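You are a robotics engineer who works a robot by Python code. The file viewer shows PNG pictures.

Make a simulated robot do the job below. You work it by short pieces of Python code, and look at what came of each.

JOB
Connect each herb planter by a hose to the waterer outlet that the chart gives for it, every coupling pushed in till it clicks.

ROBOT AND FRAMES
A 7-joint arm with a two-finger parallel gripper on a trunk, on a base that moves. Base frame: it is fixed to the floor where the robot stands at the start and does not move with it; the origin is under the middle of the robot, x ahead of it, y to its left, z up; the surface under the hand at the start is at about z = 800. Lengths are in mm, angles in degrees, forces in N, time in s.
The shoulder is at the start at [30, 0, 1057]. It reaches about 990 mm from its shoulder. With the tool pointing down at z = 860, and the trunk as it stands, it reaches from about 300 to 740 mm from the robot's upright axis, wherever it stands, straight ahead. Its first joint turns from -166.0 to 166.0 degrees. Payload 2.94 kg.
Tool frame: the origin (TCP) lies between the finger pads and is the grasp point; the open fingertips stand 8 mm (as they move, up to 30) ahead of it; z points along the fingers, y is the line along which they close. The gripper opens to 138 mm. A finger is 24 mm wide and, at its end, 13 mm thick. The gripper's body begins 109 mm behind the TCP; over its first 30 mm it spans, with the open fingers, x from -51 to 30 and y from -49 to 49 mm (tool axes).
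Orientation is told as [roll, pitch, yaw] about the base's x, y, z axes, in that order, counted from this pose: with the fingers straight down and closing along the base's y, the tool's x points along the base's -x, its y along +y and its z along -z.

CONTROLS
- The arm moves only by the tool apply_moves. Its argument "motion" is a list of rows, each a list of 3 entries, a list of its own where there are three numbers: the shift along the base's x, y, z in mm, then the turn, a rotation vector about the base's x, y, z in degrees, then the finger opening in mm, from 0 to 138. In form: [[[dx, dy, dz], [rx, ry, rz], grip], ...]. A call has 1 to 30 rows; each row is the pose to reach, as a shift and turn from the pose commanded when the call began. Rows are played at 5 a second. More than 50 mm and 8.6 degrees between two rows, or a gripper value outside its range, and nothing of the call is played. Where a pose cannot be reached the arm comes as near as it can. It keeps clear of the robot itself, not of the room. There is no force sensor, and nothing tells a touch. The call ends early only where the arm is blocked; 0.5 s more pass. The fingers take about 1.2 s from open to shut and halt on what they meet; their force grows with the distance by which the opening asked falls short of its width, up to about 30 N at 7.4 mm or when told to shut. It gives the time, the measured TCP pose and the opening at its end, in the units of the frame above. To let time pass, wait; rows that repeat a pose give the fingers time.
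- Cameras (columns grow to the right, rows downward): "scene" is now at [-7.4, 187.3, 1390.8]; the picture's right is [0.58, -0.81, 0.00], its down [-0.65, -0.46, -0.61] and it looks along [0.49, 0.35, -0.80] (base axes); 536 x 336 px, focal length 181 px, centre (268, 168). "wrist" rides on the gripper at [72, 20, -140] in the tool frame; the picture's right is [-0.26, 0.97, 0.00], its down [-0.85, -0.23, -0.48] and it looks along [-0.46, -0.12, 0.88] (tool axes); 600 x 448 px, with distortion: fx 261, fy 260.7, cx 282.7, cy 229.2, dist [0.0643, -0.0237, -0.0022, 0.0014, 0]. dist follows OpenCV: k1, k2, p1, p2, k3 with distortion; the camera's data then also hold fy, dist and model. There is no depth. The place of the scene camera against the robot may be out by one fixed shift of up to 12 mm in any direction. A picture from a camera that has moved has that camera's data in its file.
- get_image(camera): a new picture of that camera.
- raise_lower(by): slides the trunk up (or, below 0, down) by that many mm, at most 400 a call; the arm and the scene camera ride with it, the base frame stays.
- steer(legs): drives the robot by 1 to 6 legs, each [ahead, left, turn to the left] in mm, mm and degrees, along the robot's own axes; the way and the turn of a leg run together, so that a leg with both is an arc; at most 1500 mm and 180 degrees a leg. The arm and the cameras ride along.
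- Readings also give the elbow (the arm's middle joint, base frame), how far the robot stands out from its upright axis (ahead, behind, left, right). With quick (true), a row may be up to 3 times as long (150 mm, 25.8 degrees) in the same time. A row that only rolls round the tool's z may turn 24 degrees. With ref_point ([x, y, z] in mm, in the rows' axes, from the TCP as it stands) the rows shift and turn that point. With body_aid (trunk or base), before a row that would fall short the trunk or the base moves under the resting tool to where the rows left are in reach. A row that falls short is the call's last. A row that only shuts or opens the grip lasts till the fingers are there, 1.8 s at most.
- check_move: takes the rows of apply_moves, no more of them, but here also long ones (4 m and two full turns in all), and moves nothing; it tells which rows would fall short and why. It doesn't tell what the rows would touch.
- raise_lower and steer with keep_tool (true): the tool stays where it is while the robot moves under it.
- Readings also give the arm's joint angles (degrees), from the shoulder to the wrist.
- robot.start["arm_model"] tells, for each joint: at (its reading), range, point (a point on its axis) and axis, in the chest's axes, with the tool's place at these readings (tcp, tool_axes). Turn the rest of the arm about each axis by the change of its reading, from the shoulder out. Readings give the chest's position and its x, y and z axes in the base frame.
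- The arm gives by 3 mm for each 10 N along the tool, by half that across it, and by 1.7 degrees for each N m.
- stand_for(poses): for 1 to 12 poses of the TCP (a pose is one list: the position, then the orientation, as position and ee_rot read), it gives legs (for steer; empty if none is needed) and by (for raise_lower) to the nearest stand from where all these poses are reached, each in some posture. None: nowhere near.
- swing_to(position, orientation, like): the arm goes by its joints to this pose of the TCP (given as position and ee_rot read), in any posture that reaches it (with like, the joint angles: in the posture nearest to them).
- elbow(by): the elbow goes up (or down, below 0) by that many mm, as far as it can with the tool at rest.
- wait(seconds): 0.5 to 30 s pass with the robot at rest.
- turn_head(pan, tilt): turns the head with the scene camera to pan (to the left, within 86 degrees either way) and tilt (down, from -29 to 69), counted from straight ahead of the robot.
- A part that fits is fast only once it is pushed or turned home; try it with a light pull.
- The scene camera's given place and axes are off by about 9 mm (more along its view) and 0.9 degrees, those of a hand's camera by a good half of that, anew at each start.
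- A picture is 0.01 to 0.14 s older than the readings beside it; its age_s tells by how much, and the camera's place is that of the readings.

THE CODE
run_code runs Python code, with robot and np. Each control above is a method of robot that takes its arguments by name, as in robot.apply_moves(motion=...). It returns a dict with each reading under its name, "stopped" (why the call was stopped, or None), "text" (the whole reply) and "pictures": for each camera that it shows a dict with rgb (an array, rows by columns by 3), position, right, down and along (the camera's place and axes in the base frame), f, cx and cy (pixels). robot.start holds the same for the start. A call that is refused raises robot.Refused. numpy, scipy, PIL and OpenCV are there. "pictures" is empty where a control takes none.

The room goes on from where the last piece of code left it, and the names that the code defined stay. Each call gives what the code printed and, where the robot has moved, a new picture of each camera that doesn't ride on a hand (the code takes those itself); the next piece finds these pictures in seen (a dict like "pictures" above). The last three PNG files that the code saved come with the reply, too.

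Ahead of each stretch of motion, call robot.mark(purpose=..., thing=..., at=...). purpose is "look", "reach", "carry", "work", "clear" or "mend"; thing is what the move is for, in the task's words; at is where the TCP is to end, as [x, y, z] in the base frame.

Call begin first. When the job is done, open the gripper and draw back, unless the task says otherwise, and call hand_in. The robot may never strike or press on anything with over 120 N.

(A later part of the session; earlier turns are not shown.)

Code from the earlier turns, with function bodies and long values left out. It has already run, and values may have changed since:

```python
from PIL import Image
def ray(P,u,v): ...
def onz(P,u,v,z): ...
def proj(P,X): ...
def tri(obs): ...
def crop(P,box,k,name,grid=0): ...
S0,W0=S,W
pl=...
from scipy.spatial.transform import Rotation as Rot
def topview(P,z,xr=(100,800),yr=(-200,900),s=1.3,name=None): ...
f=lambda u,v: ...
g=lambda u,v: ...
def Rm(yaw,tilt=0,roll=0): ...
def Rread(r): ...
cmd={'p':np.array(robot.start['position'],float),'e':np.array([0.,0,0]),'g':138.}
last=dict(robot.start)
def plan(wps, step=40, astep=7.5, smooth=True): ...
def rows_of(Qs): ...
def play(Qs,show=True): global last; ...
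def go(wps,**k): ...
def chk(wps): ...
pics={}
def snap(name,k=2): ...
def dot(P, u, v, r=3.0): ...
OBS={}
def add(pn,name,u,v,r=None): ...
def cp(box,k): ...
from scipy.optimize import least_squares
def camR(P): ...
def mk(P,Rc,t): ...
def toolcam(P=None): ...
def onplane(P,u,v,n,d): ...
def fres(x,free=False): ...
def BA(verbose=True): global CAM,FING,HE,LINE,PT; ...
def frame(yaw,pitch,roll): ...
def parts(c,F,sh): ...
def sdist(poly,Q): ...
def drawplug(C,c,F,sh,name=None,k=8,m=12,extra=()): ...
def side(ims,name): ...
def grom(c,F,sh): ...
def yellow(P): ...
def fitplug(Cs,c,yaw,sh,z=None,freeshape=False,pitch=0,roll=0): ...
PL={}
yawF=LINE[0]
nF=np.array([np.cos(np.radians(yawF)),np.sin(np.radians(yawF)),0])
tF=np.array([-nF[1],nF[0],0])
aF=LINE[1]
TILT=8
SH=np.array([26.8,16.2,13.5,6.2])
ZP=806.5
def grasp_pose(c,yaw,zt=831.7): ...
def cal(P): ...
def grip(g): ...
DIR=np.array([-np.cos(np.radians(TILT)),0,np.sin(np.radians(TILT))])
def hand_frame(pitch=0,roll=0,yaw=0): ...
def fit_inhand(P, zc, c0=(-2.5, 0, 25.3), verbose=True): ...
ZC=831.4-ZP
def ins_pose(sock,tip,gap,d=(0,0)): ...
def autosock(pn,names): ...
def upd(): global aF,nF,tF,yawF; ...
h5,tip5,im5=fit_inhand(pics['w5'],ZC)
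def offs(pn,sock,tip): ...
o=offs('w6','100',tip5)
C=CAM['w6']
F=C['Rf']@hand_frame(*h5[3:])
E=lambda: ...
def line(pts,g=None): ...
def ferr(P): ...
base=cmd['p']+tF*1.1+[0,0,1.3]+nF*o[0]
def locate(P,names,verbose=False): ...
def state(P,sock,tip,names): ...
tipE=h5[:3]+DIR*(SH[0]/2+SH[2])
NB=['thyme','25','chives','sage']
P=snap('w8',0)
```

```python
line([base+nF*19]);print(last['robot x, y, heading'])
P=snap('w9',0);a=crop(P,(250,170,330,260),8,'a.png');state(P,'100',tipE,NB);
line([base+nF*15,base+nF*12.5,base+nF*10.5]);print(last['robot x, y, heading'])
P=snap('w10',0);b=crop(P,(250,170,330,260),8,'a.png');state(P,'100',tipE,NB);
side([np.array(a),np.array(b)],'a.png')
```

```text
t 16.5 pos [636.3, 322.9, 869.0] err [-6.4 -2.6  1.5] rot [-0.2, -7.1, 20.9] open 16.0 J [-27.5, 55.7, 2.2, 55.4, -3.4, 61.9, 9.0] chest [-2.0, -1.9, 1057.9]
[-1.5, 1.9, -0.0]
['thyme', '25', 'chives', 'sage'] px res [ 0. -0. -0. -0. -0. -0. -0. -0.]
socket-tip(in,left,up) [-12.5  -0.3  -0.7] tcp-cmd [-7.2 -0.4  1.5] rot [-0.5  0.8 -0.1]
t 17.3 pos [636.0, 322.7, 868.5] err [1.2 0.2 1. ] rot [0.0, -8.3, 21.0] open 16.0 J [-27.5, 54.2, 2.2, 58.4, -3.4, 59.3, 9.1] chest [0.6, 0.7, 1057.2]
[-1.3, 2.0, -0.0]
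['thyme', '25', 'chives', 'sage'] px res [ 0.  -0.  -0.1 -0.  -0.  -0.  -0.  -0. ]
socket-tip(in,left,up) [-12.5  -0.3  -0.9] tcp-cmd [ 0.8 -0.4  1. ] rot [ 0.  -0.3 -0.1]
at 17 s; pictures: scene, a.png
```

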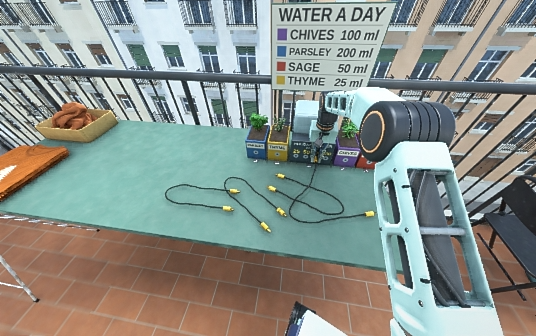

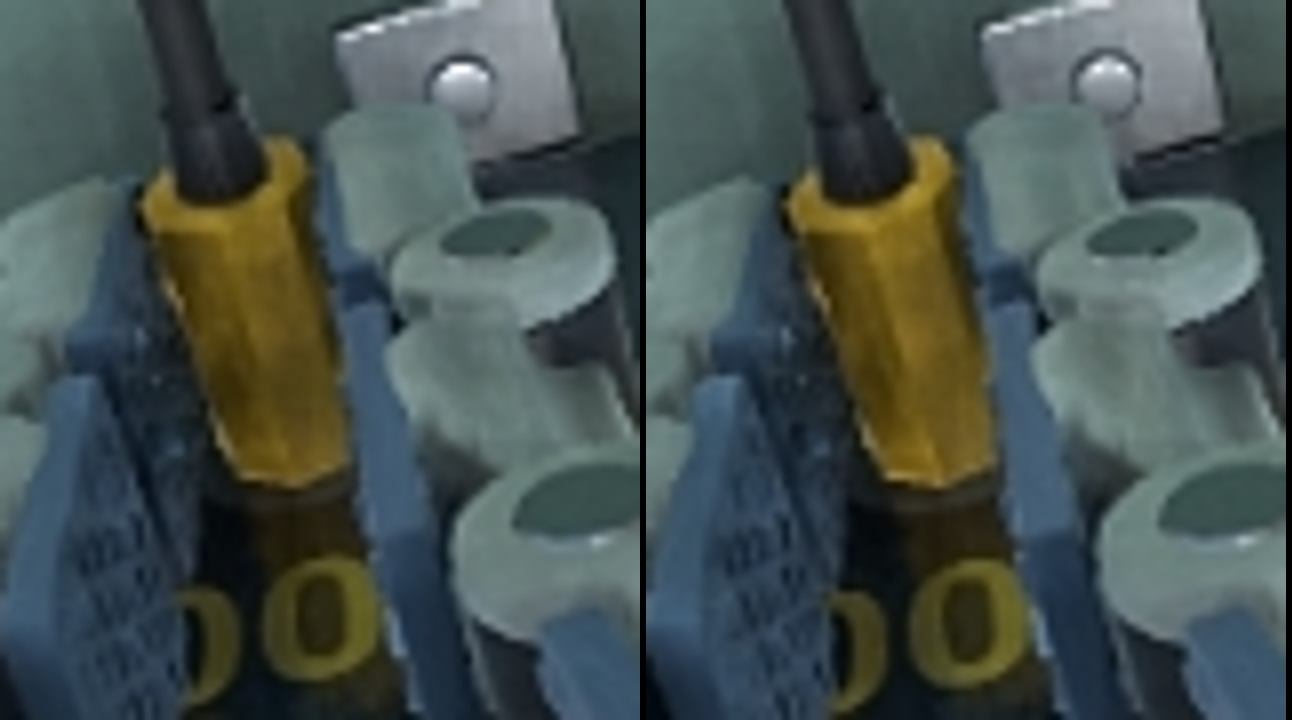

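```python
Sa=robot.get_image(camera='scene')['pictures']['scene']
obsS=[]
for n,uv in {'parsley':(816,367),'thyme':(881,377),'25':(939,387),'50':(970,391),'100':(1002,396),'200':(1033,400),'chives':(1096,409),'sage':(1173,420)}.items():
    obsS.append((S0,PT[n],dot(S0,uv[0]/3-.33,uv[1]/3-.33,1.8)))
obsS.append((S0,PT['corner'],(1277/3-.33,757/3-.33)))
def ycen(P,u,v,r=7):
    Y=np.clip(yellow(P)-.4,0,1);U,V=np.meshgrid(np.arange(Y.shape[1]),np.arange(Y.shape[0]))
    for i in range(3):
        w=Y*(np.hypot(U-u,V-v)<r);u,v=(w*U).sum()/w.sum(),(w*V).sum()/w.sum()
    return u,v
C0=CAM['w0']
for k,(a,b) in pl.items():
    X=onz(C0,*ycen(C0,b[0]/2,b[1]/2,13),ZP);print(k,X);obsS.append((S0,X,ycen(S0,a[0]/3,a[1]/3,8)))
def scal(P,x=None):
    x=SC if x is None else x
    R=camR(P);return mk(P,R@Rot.from_rotvec(x[:3],degrees=True).as_matrix(),np.array(P['position'])+R@x[3:])
s=least_squares(lambda x:np.r_[np.concatenate([(proj(scal(P,x),X)[0]-uv)/.4 for P,X,uv in obsS]),x[:3]/1,x[3:]/10],np.zeros(6));SC=s.x;print(SC,s.fun*.4)
topview(scal(Sa),ZP,xr=(150,760),yr=(-100,850),s=1.5,name='a.png');
```

```text
A1 [253.6 528.  806.5]
A2 [331.4 559.3 806.5]
B1 [261.4 368.7 806.5]
B2 [342.4 347.4 806.5]
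C1 [421.8 430.5 806.5]
D1 [503.  430.4 806.5]
E1 [489.7  55.5 806.5]
E2 [592.7 114.6 806.5]
[ 0.4 -0.7  0.8 -8.6  1.4 16.1] [-0.1  0.1 -0.1  0.2 -0.   0.2  0.1  0.1  0.1  0.2  0.1  0.1  0.3  0.1
  0.4  0.2 -0.2 -0.2 -0.2  0.3 -0.2  0.  -0.1  0.1  0.4  0.1 -0.2 -0.5
 -0.2 -0.3 -0.3 -0.2  0.1 -0.3  0.2 -0.3  0.3 -0.3  0.1  0.6]
at 17 s; pictures: a.png
```

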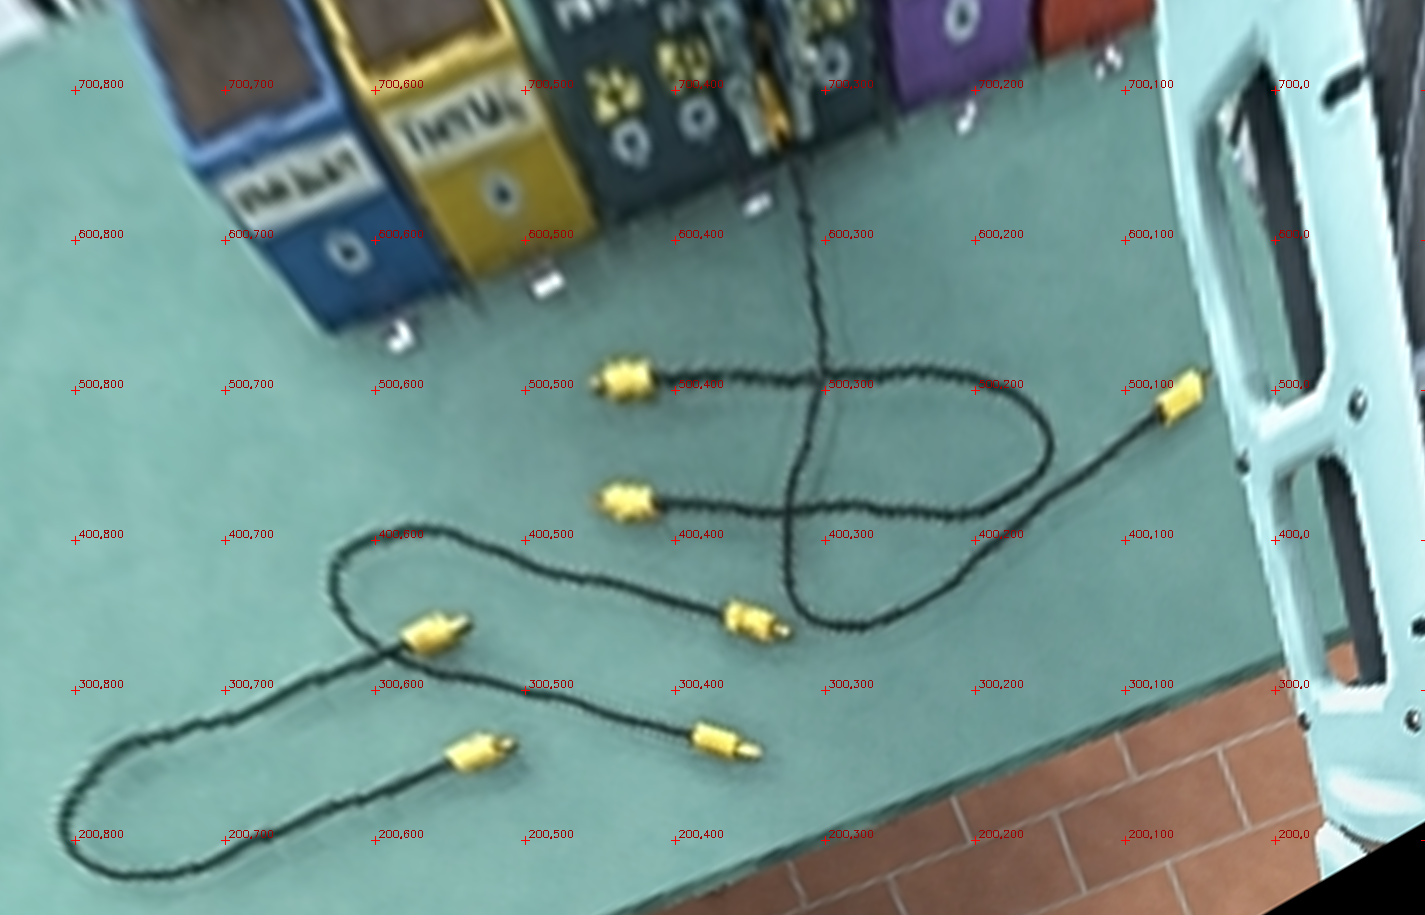

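```python
def release(base,gopen=32):
    p=base+nF*13.3
    robot.mark(purpose='clear',thing='hose coupling',at=(p-nF*12+[0,0,50]).tolist())
    play([np.r_[p,E(),gopen]]*2,show=False)
    return p
def hover(c,yaw,via=(),h=45,thing='hose coupling',g=36):
    p=grasp_pose(c,yaw);u=np.array([np.cos(np.radians(yaw)),np.sin(np.radians(yaw)),0])
    robot.mark(purpose='reach',thing=thing,at=p.tolist())
    return go(list(via)+[(p+[0,0,h]-u*5,(yaw,TILT),g)])
def look_plug(name,c,yaw):
    P=snap(name);C=cal(P);x=fitplug([C],[c[0],c[1],ZP],yaw,SH,z=ZP);print(x);drawplug(C,x[:3],frame(*x[3:6]),SH,'b.png',m=25);return x
p=release(base)
hover([495,64],-48,via=[(p-nF*4+[0,0,28],(yawF,TILT),32),(p-nF*35+[0,0,55],(yawF-5,TILT),34)],thing='hose coupling for the chives')
x=look_plug('w11',[495,64],-48)
```

```text
t 20.6 pos [487.2, 72.0, 877.3] err [-0.1 -0.6  0.6] rot [0.0, -8.0, -48.3] open 35.1 J [-29.1, 24.7, -19.1, 112.4, 1.5, 40.2, 59.0] chest [0.5, 0.6, 1057.2]
[492.9  62.4 806.5 -53.7   0.7  16.3  26.8  16.2  13.5   6.2]
at 21 s; pictures: scene, w11.png, b.png
```

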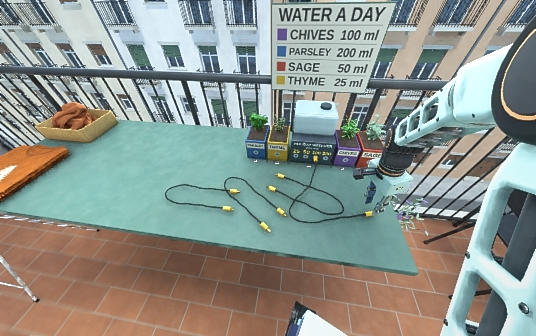

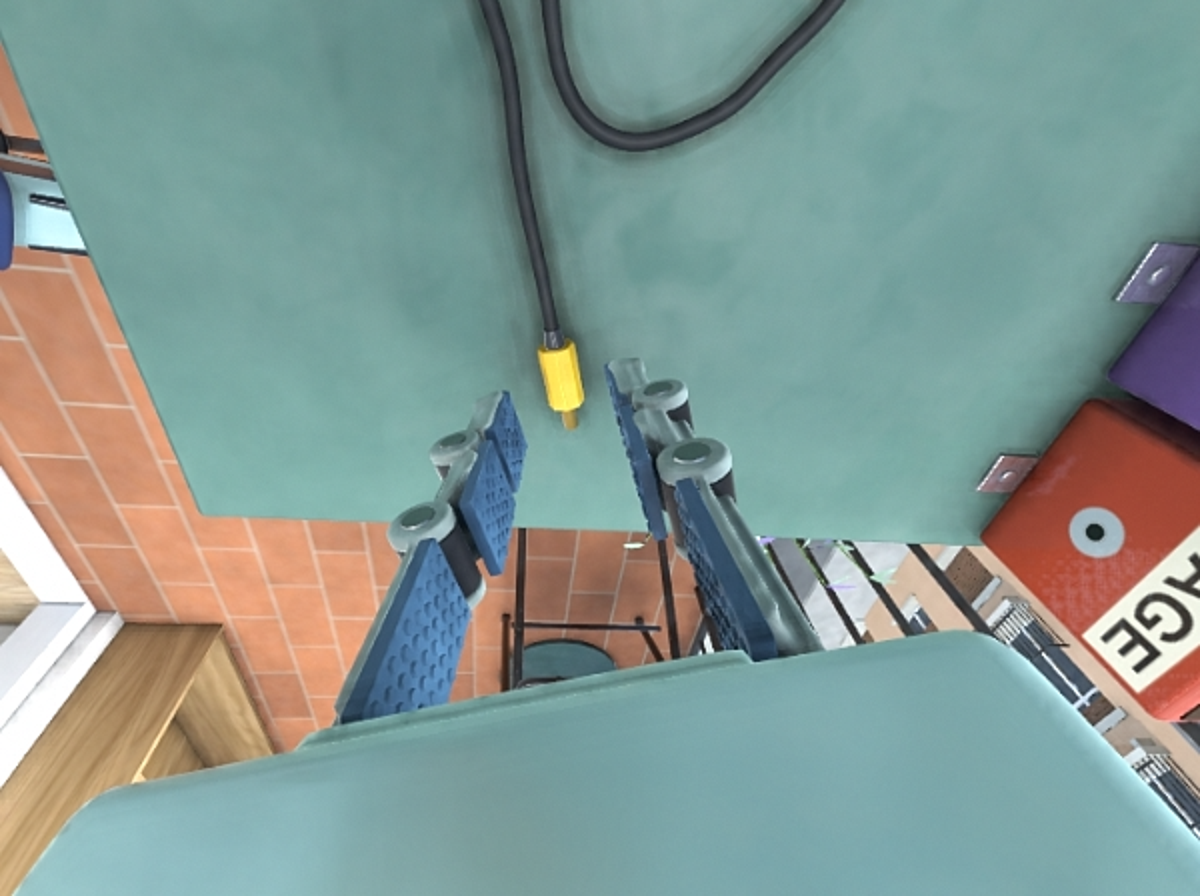

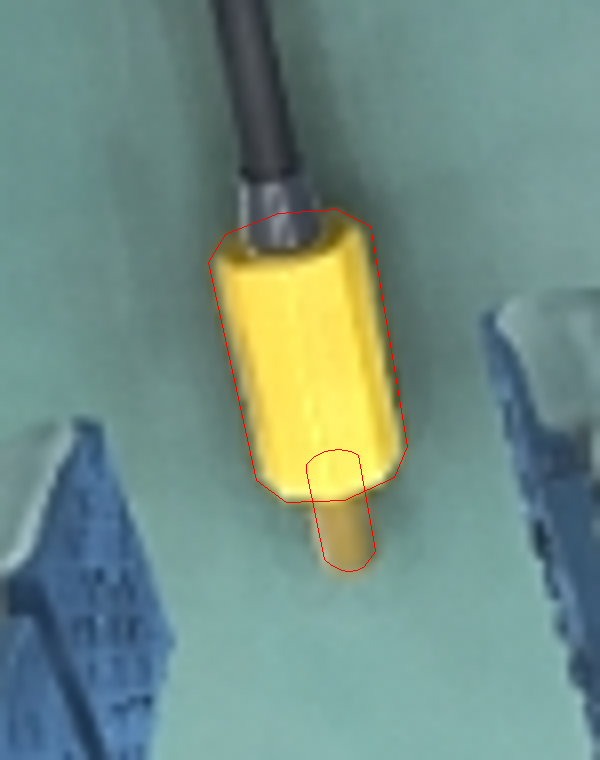

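```python
def grasp(x,name):
    p=grasp_pose(x[:3],x[3])+[0.6,0.6,0]
    Q=plan([(p+[0,0,20],(x[3],TILT),cmd['g']),(p+[0,0,5],(x[3],TILT),cmd['g']),(p,(x[3],TILT),cmd['g'])],step=20)
    play(list(Q)+[Q[-1]],show=False);grip(0)
    P=snap(name,0);C=cal(P);zc=(C['tcpf'][2]+P['tcp'][2]+2*(cmd['p'][2]-.2))/4-ZP
    h,tip,im=fit_inhand(P,zc);side([im5,im],'b.png');crop(P,(200,140,380,280),6,'a.png')
    return h,h[:3]+DIR*(SH[0]/2+SH[2]),zc,im
h,tip,zc,imh=grasp(x,'w12');print(tip,tipE)
```

```text
t 22.5 pos [491.5, 67.2, 832.1] err [ 1.9 -1.1  0.4] rot [-0.1, -8.0, -53.5] open 16.1 J [-28.4, 30.5, -19.1, 112.5, 4.0, 35.3, 62.4] chest [0.4, 0.6, 1057.2]
inhand [-1.7 -0.  25.9  2.   2.5 -0.4] tip [-28.5  -0.2  28.8]
[-28.3  -0.   29.7] [-28.5  -0.1  29.2]
at 23 s; pictures: scene, b.png, a.png
```

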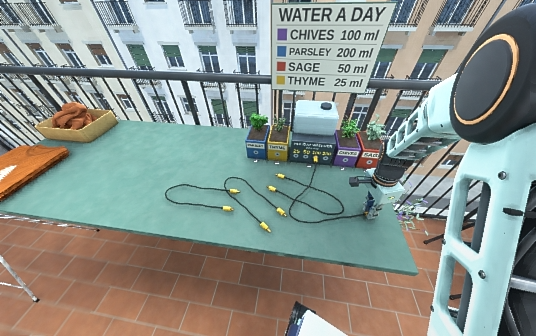

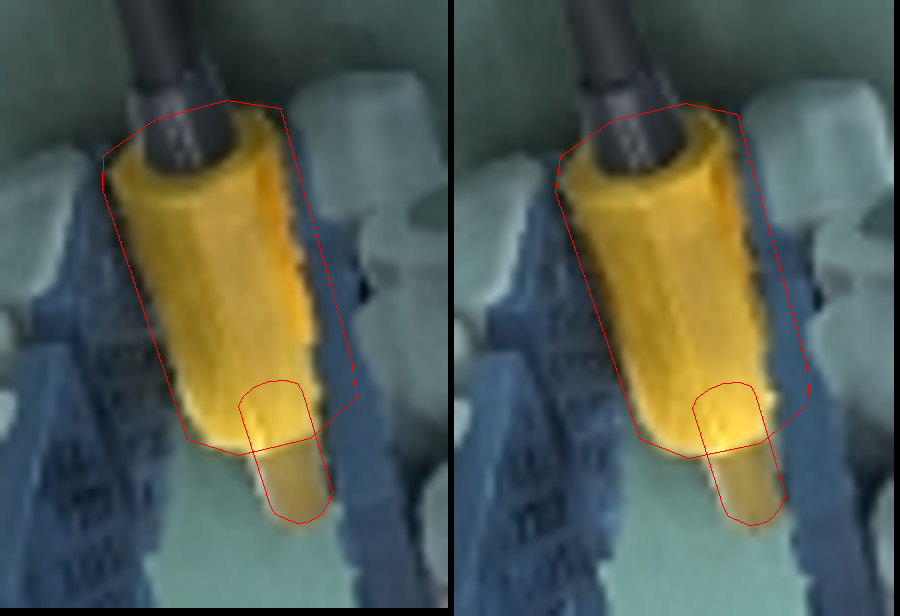

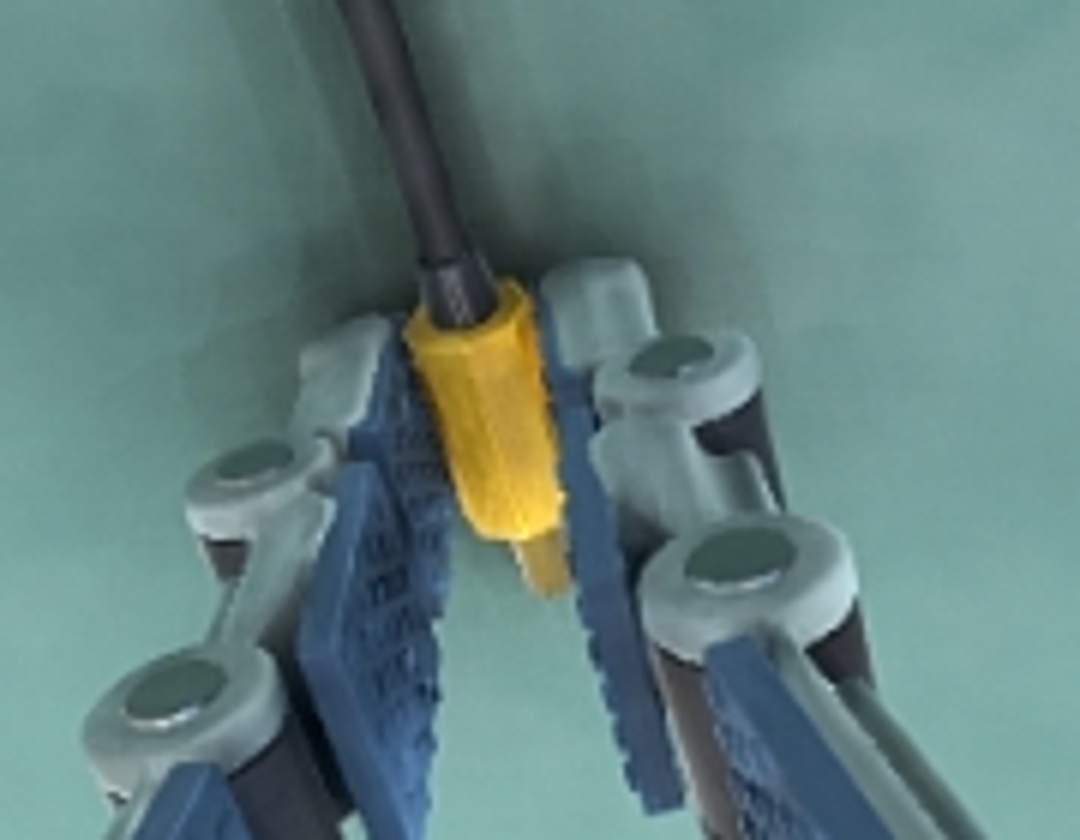

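```python
def carry(sock,tip,thing,via=None,zl=50):
    pre=ins_pose(sock,tip,8,d=(1.0,1.2))
    robot.mark(purpose='carry',thing=thing,at=pre.tolist())
    p0=cmd['p'].copy();y0=cmd['e'][0];dy=yawF-y0;a=pre-nF*30+[0,0,12];d=a-p0;d[2]=0
    if via is None: via=[(p0+d*.15+[0,0,zl],(y0+dy*.15,TILT),0)]
    return go([(p0+[0,0,22],(y0,TILT),0)]+via+[(a,(yawF-dy*.04,TILT),0),(pre-nF*8,(yawF,TILT),0),(pre,(yawF,TILT),0)],step=34,astep=7.5)
def prelook(name,sock,names):
    P=snap(name);h2,t2,im=fit_inhand(P,zc);o=state(P,sock,tip,names);C=locate(P,names)
    im2=drawplug(C,C['tcpf']+C['Rf']@h[:3],C['Rf']@hand_frame(*h[3:]),SH,k=8,m=18,extra=[PT[sock]]);side([imh,im2],'b.png');return o
carry('chives',tip,'hose coupling to the chives planter')
o=prelook('w13','chives',['25','50','200','sage'])
```

```text
t 25.4 pos [664.7, 191.3, 869.9] err [ 0.7 -0.8  0.4] rot [0.2, -8.1, 21.1] open 16.1 J [-14.3, 49.6, 4.0, 67.1, -2.8, 55.4, -2.9] chest [0.1, 0.5, 1057.2]
inhand [-2.1 -0.2 26.   1.9 -8.7 -0. ] tip [-28.9  -0.2  28.9]
['50', '200', 'sage'] px res [ 0.   0.   0.  -0.1 -0.1 -0. ]
socket-tip(in,left,up) [ 9.6 -0.6 -1.9] tcp-cmd [-1.7 -0.5  0.7] rot [ 0.2 -0.  -0. ]
at 25 s; pictures: scene, w13.png, b.png
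```

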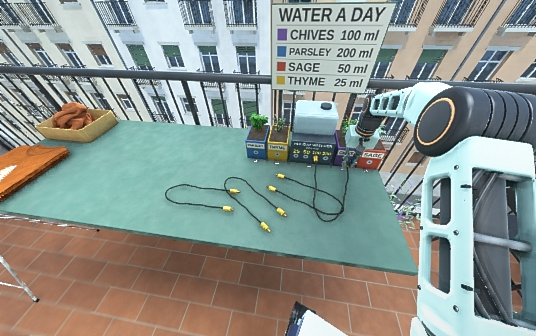

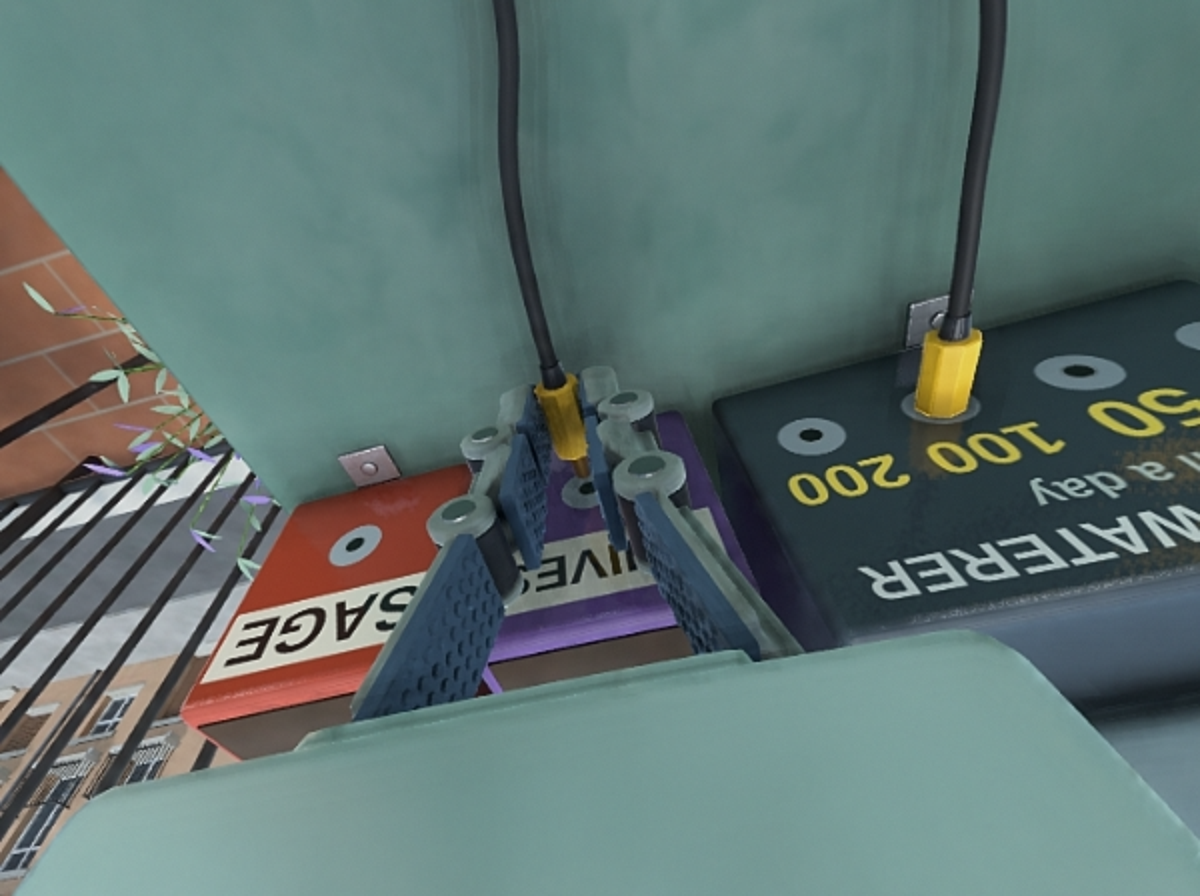

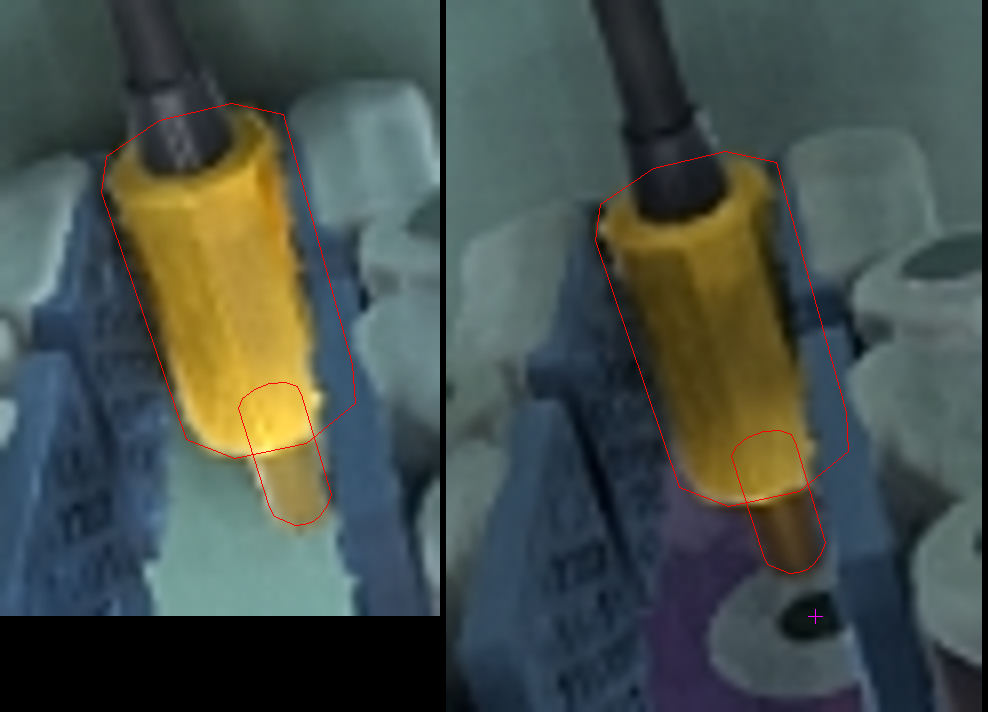

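```python
def seated(P,sock,names):
    C=locate(P,names);c0=PT[sock]-nF*12.8;Y=yellow(C);F=frame(yawF,0,0)
    al=proj(C,parts(c0,F,SH)[0]);m=7
    u,v=np.meshgrid(np.arange(max(0,int(al[:,0].min()-m)),min(600,int(al[:,0].max()+m))),np.arange(max(0,int(al[:,1].min()-m)),min(448,int(al[:,1].max()+m))))
    return drawplug(C,c0,F,[25.6,15,0.01,6],k=8,m=14)
Image.fromarray(seated(pics['w13'],'100',['50','200','sage'])).save('c.png')
def insert(o,sock,names,name,thing):
    global base
    base=cmd['p']+nF*(o[0]-1.1)+tF*(o[1]+.3)+[0,0,(o[2]+.8)*.85]   # same meaning as before once the 1.1 mm lag is added
    base=base+nF*1.1-nF*1.1*0
    robot.mark(purpose='work',thing=thing,at=(base+nF*12.5).tolist())
    line([base+nF*d for d in(-5,-2,1,4,7.5,11,14,16.5,17.5)])
    P=snap(name+'a',0);a=crop(P,(250,170,330,260),8,'a.png');s1=state(P,sock,tip,names)
    if s1[0]>-11.3 or last['stopped']: print('NOT HOME');return False
    line([base+nF*d for d in(13,9.5)])
    P=snap(name+'b',0);b=crop(P,(250,170,330,260),8,'a.png');s2=state(P,sock,tip,names)
    side([np.array(a),np.array(b)],'a.png');return s2[0]<-11.3
print(insert(o,'chives',['50','200','sage'],'w14','hose coupling into the chives planter'))
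```

```text
t 27.6 pos [686.0, 199.2, 869.4] err [-3.5 -2.4  0.8] rot [-0.1, -7.5, 21.2] open 16.1 J [-14.9, 54.9, 3.8, 57.1, -3.0, 60.8, -2.8] chest [-1.9, 1.1, 1057.3]
['50', '200', 'sage'] px res [-0.   0.  -0.  -0.1 -0.  -0.1]
socket-tip(in,left,up) [-12.9  -0.3  -0.3] tcp-cmd [-5.9 -0.3  0.4] rot [-0.3  0.6 -0. ]
t 28.1 pos [685.6, 199.0, 868.9] err [3.6 0.3 0.3] rot [0.0, -8.5, 21.1] open 16.1 J [-14.8, 53.4, 3.8, 59.9, -3.0, 58.4, -2.8] chest [0.9, -0.6, 1057.6]
['50', '200', 'sage'] px res [-0.   0.   0.  -0.1 -0.1 -0. ]
socket-tip(in,left,up) [-13.   -0.3  -0.3] tcp-cmd [ 1.7 -0.4 -0.2] rot [ 0.1 -0.4  0. ]
True
at 28 s; pictures: scene, c.png, a.png
```

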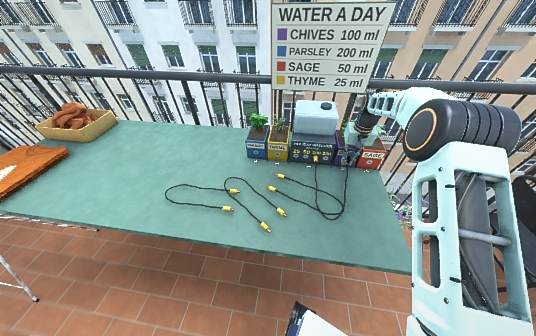

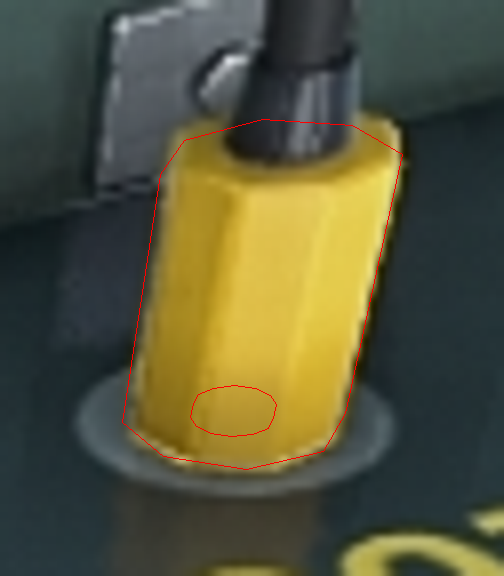

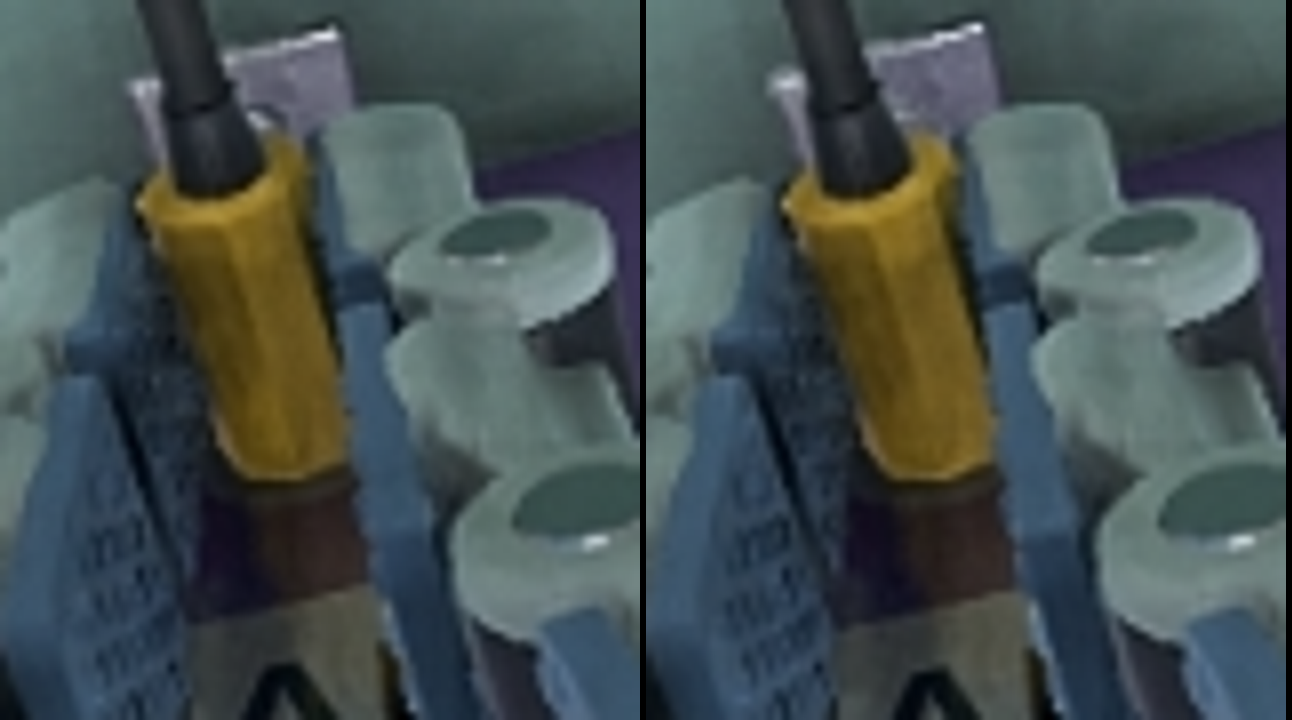

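```python
def release(base,gopen=32):
    p=base+nF*12.8
    robot.mark(purpose='clear',thing='hose coupling',at=(p-nF*4+[0,0,28]).tolist())
    play([np.r_[p,E(),gopen]]*2,show=False)
    return p
def leave(p,dy=0): return [(p-nF*4+[0,0,28],(yawF,TILT),32),(p-nF*35+[0,0,52],(yawF+dy,TILT),34)]
p=release(base)
hover([503,431],96,via=leave(p,5),thing='hose coupling for the 25 ml outlet')
x=look_plug('w15',[503,431],96)
```

```text
t 31.9 pos [503.0, 418.1, 877.2] err [-1.2 -1.4  0.5] rot [0.0, -8.2, 96.0] open 35.5 J [-24.8, 48.8, 24.1, 71.3, -13.1, 58.3, -49.1] chest [0.9, 0.6, 1057.9]
[503.2 428.7 806.5  95.7   0.2  15.2  26.8  16.2  13.5   6.2]
at 32 s; pictures: scene, w15.png, b.png
```

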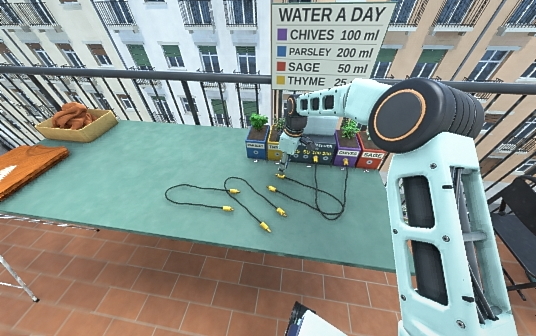

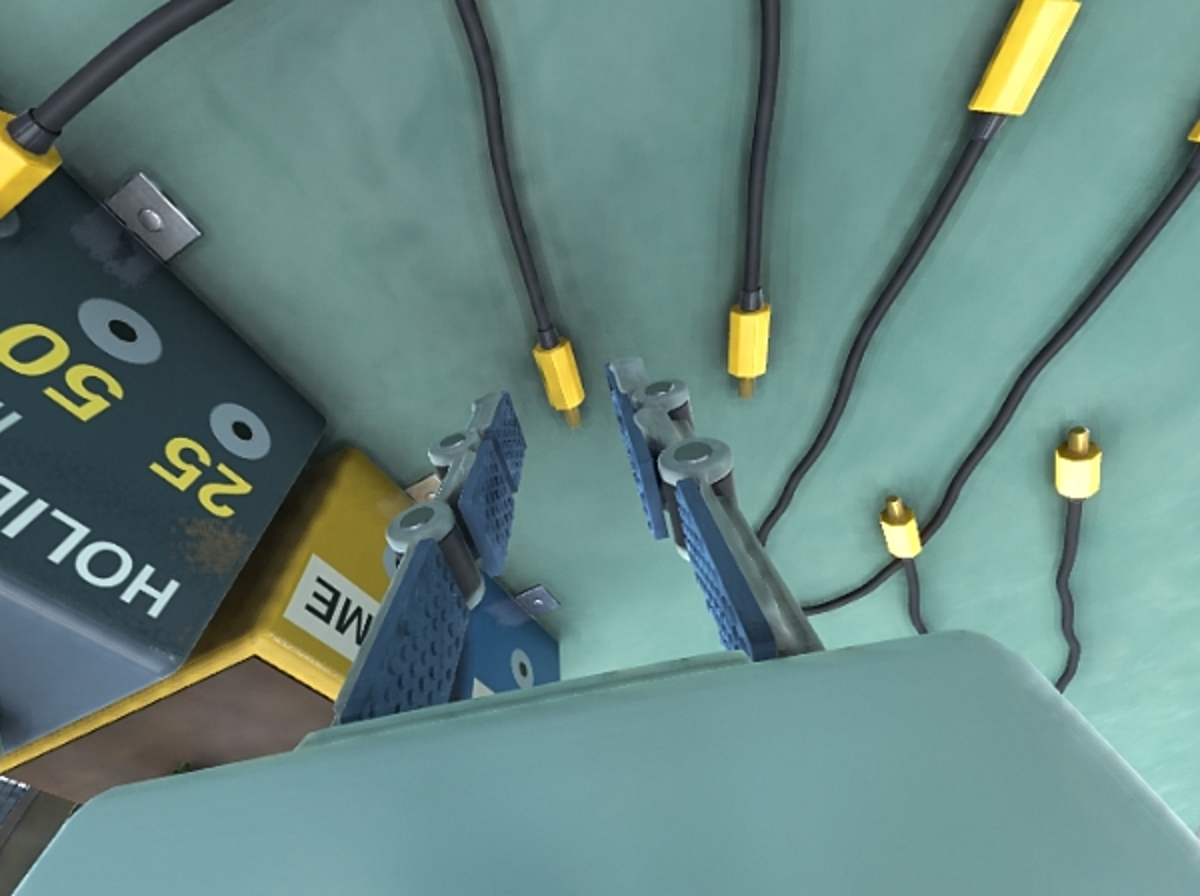

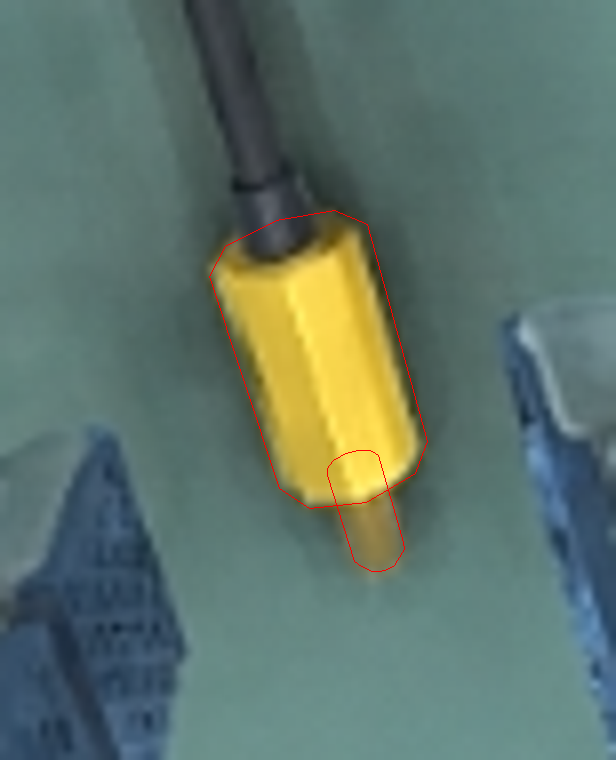

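```python
autosock('w15',['50','25','parsley']);autosock('w13',['50','200','sage'])
for k in('C1tip','C2tip'):OBS.pop(k)
BA();upd()
C=CAM['w15'];x=fitplug([C],x[:3],x[3],SH,z=ZP);print(x)
print(fitplug([CAM['w15'],CAM['w1']],x[:3],x[3],SH),fitplug([CAM['w1'],CAM['w3'],cal(pics['w4'])],PL['E2'][:3],PL['E2'][3],SH))
crop(pics['w15'],(420,230,500,320),10,'c.png')
h,tip,zc,imh=grasp(x,'w16');print(tip)
```

```text
50 [ 59.6 165.8] [ 60.9 165. ] 13.7
25 [119.7 215.7] [120.7 215. ] 10.3
parsley [260.7 335.3] [261.2 334.2] 4.4
50 [539.5 184.6] [539.1 185.1] 11.6
200 [405.  216.5] [405.  217.1] 10.0
sage [176.4 271. ] [177.  271.7] 7.9
cost 31.682831113708957 HE [-0.32 -0.04  0.13 -0.44 -0.58 -8.29] sd [0.08 0.1  0.12 0.59 0.37 1.57] fing [23.38 33.09 28.69  0.69  2.14  0.92]
line [  21.18  729.34  842.48  350.88  248.15  160.58  115.55   70.65   25.66
  -61.81 -164.83   -0.06    0.07    0.01    0.01   -0.      0.02   -0.05
    0.01] [0.15 0.65 1.69]
parsley [553.28 590.62 842.48] [0.02, 0.04]
thyme [590.51 494.88 842.48] [0.04, 0.01]
25 [622.09 413.21 842.48] [0.08, 0.02, 0.02, 0.04]
50 [638.36 371.21 842.48] [0.03, 0.1, 0.04, 0.05, 0.04, 0.02]
100 [654.57 329.34 842.48] [0.01, 0.0, 0.01]
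200 [670.83 287.4  842.48] [0.08, 0.1, 0.11, 0.02]
chives [702.37 205.81 842.48] [0.11, 0.07, 0.05]
sage [739.64 109.77 842.48] [0.18, 0.14, 0.13, 0.02, 0.05, 0.06]
E2tip [607.36  94.58 807.53] [0.16, 0.66, 0.49]
E1tip [501.5   33.23 807.15] [0.3, 1.1, 0.64, 0.56]
scW [635.36 346.16 802.87] [0.82, 0.28, 0.47]
scC [695.06 202.08 798.74] [0.77, 0.49, 0.22, 0.1]
scS [731.47 105.6  798.93] [0.36, 0.56, 0.47, 0.21, 0.11]
corner [362.81 -92.86 799.16] [0.54, 0.24]
[503.6 429.3 806.5  95.8   0.5  15.5  26.8  16.2  13.5   6.2]
[503.5 429.1 807.1  95.7  -0.4   9.1  26.8  16.2  13.5   6.2] [592.8 116.9 806.3 -55.9   0.8  10.9  26.8  16.2  13.5   6.2]
t 33.7 pos [505.3, 422.4, 831.5] err [ 0.5 -0.9 -0.2] rot [0.0, -8.3, 95.5] open 16.0 J [-25.6, 52.6, 23.0, 71.9, -14.0, 53.8, -48.3] chest [0.9, 0.6, 1057.9]
inhand [-2.6  0.1 25.3  1.4  3.1 -0.3] tip [-29.3  -0.1  28.4]
[-29.2   0.1  29. ]
at 34 s; pictures: scene, c.png, b.png, a.png
```

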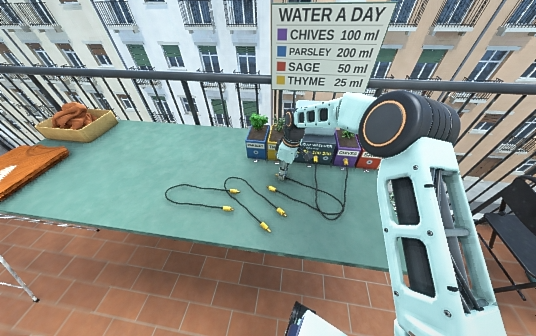

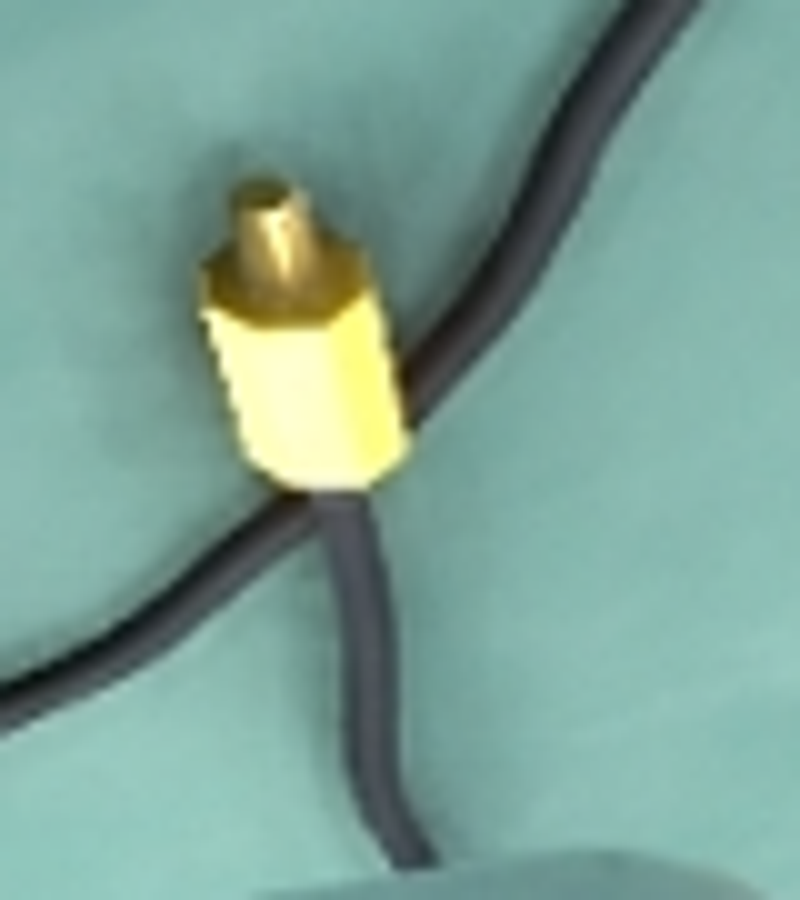

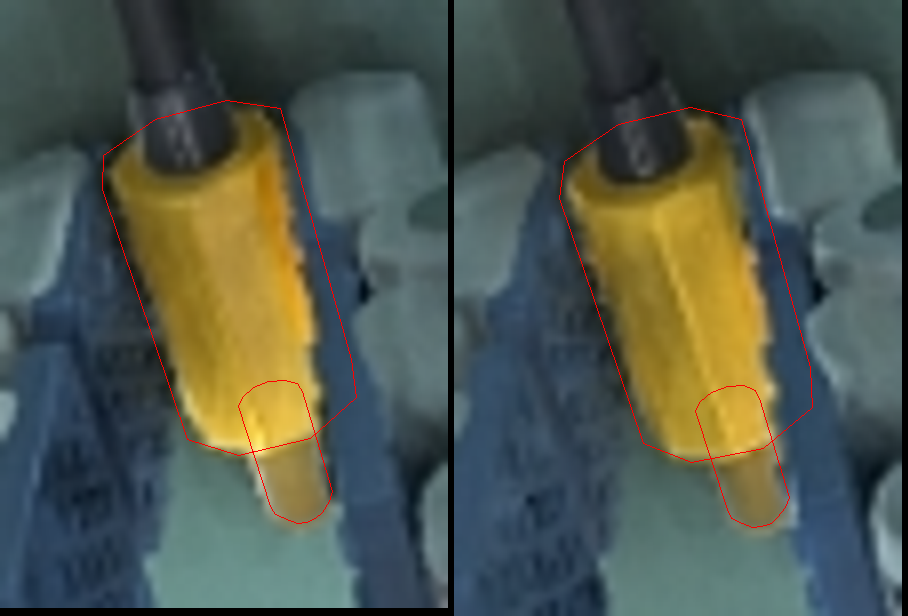

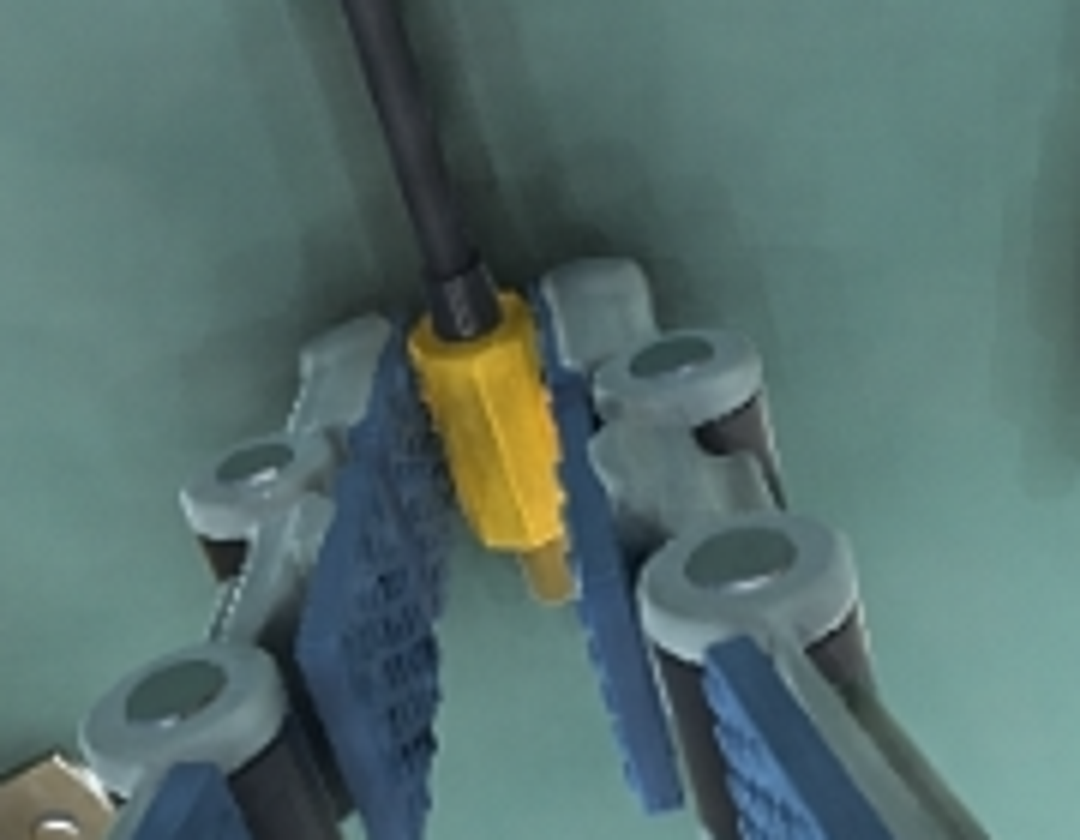

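```python
def ins_pre(sock,tip): return ins_pose(sock,tip,8,d=(0.8,0.5))
def carry(sock,tip,thing,via=None,zl=45):
    pre=ins_pre(sock,tip)
    robot.mark(purpose='carry',thing=thing,at=pre.tolist())
    p0=cmd['p'].copy();y0=cmd['e'][0];dy=yawF-y0;a=pre-nF*25+[0,0,8];d=a-p0;d[2]=0
    if via is None: via=[(p0+d*.15+[0,0,zl],(y0+dy*.15,TILT),0)]
    return go([(p0+[0,0,22],(y0,TILT),0)]+via+[(a,(yawF-dy*.04,TILT),0),(pre-nF*8,(yawF,TILT),0),(pre,(yawF,TILT),0)],step=34,astep=7.5)
carry('25',tip,'hose coupling to the 25 ml outlet')
o=prelook('w17','25',['parsley','thyme','200'])
```

```text
t 36.4 pos [583.5, 399.2, 869.7] err [-0.1  0.1  2. ] rot [-0.1, -8.0, 21.2] open 16.0 J [-35.5, 53.8, 2.3, 59.2, -4.8, 59.3, 17.8] chest [0.7, 0.4, 1057.9]
inhand [-3.6 -0.2 25.4  0.8 -9.5 -0.4] tip [-30.3  -0.4  28.8]
['parsley', 'thyme', '200'] px res [-0.  -0.1  0.   0.1 -0.1 -0. ]
socket-tip(in,left,up) [ 8.4 -0.5 -1.6] tcp-cmd [-0.4 -0.2  1.1] rot [-0.1 -0.1 -0. ]
at 36 s; pictures: scene, w17.png, b.png
```

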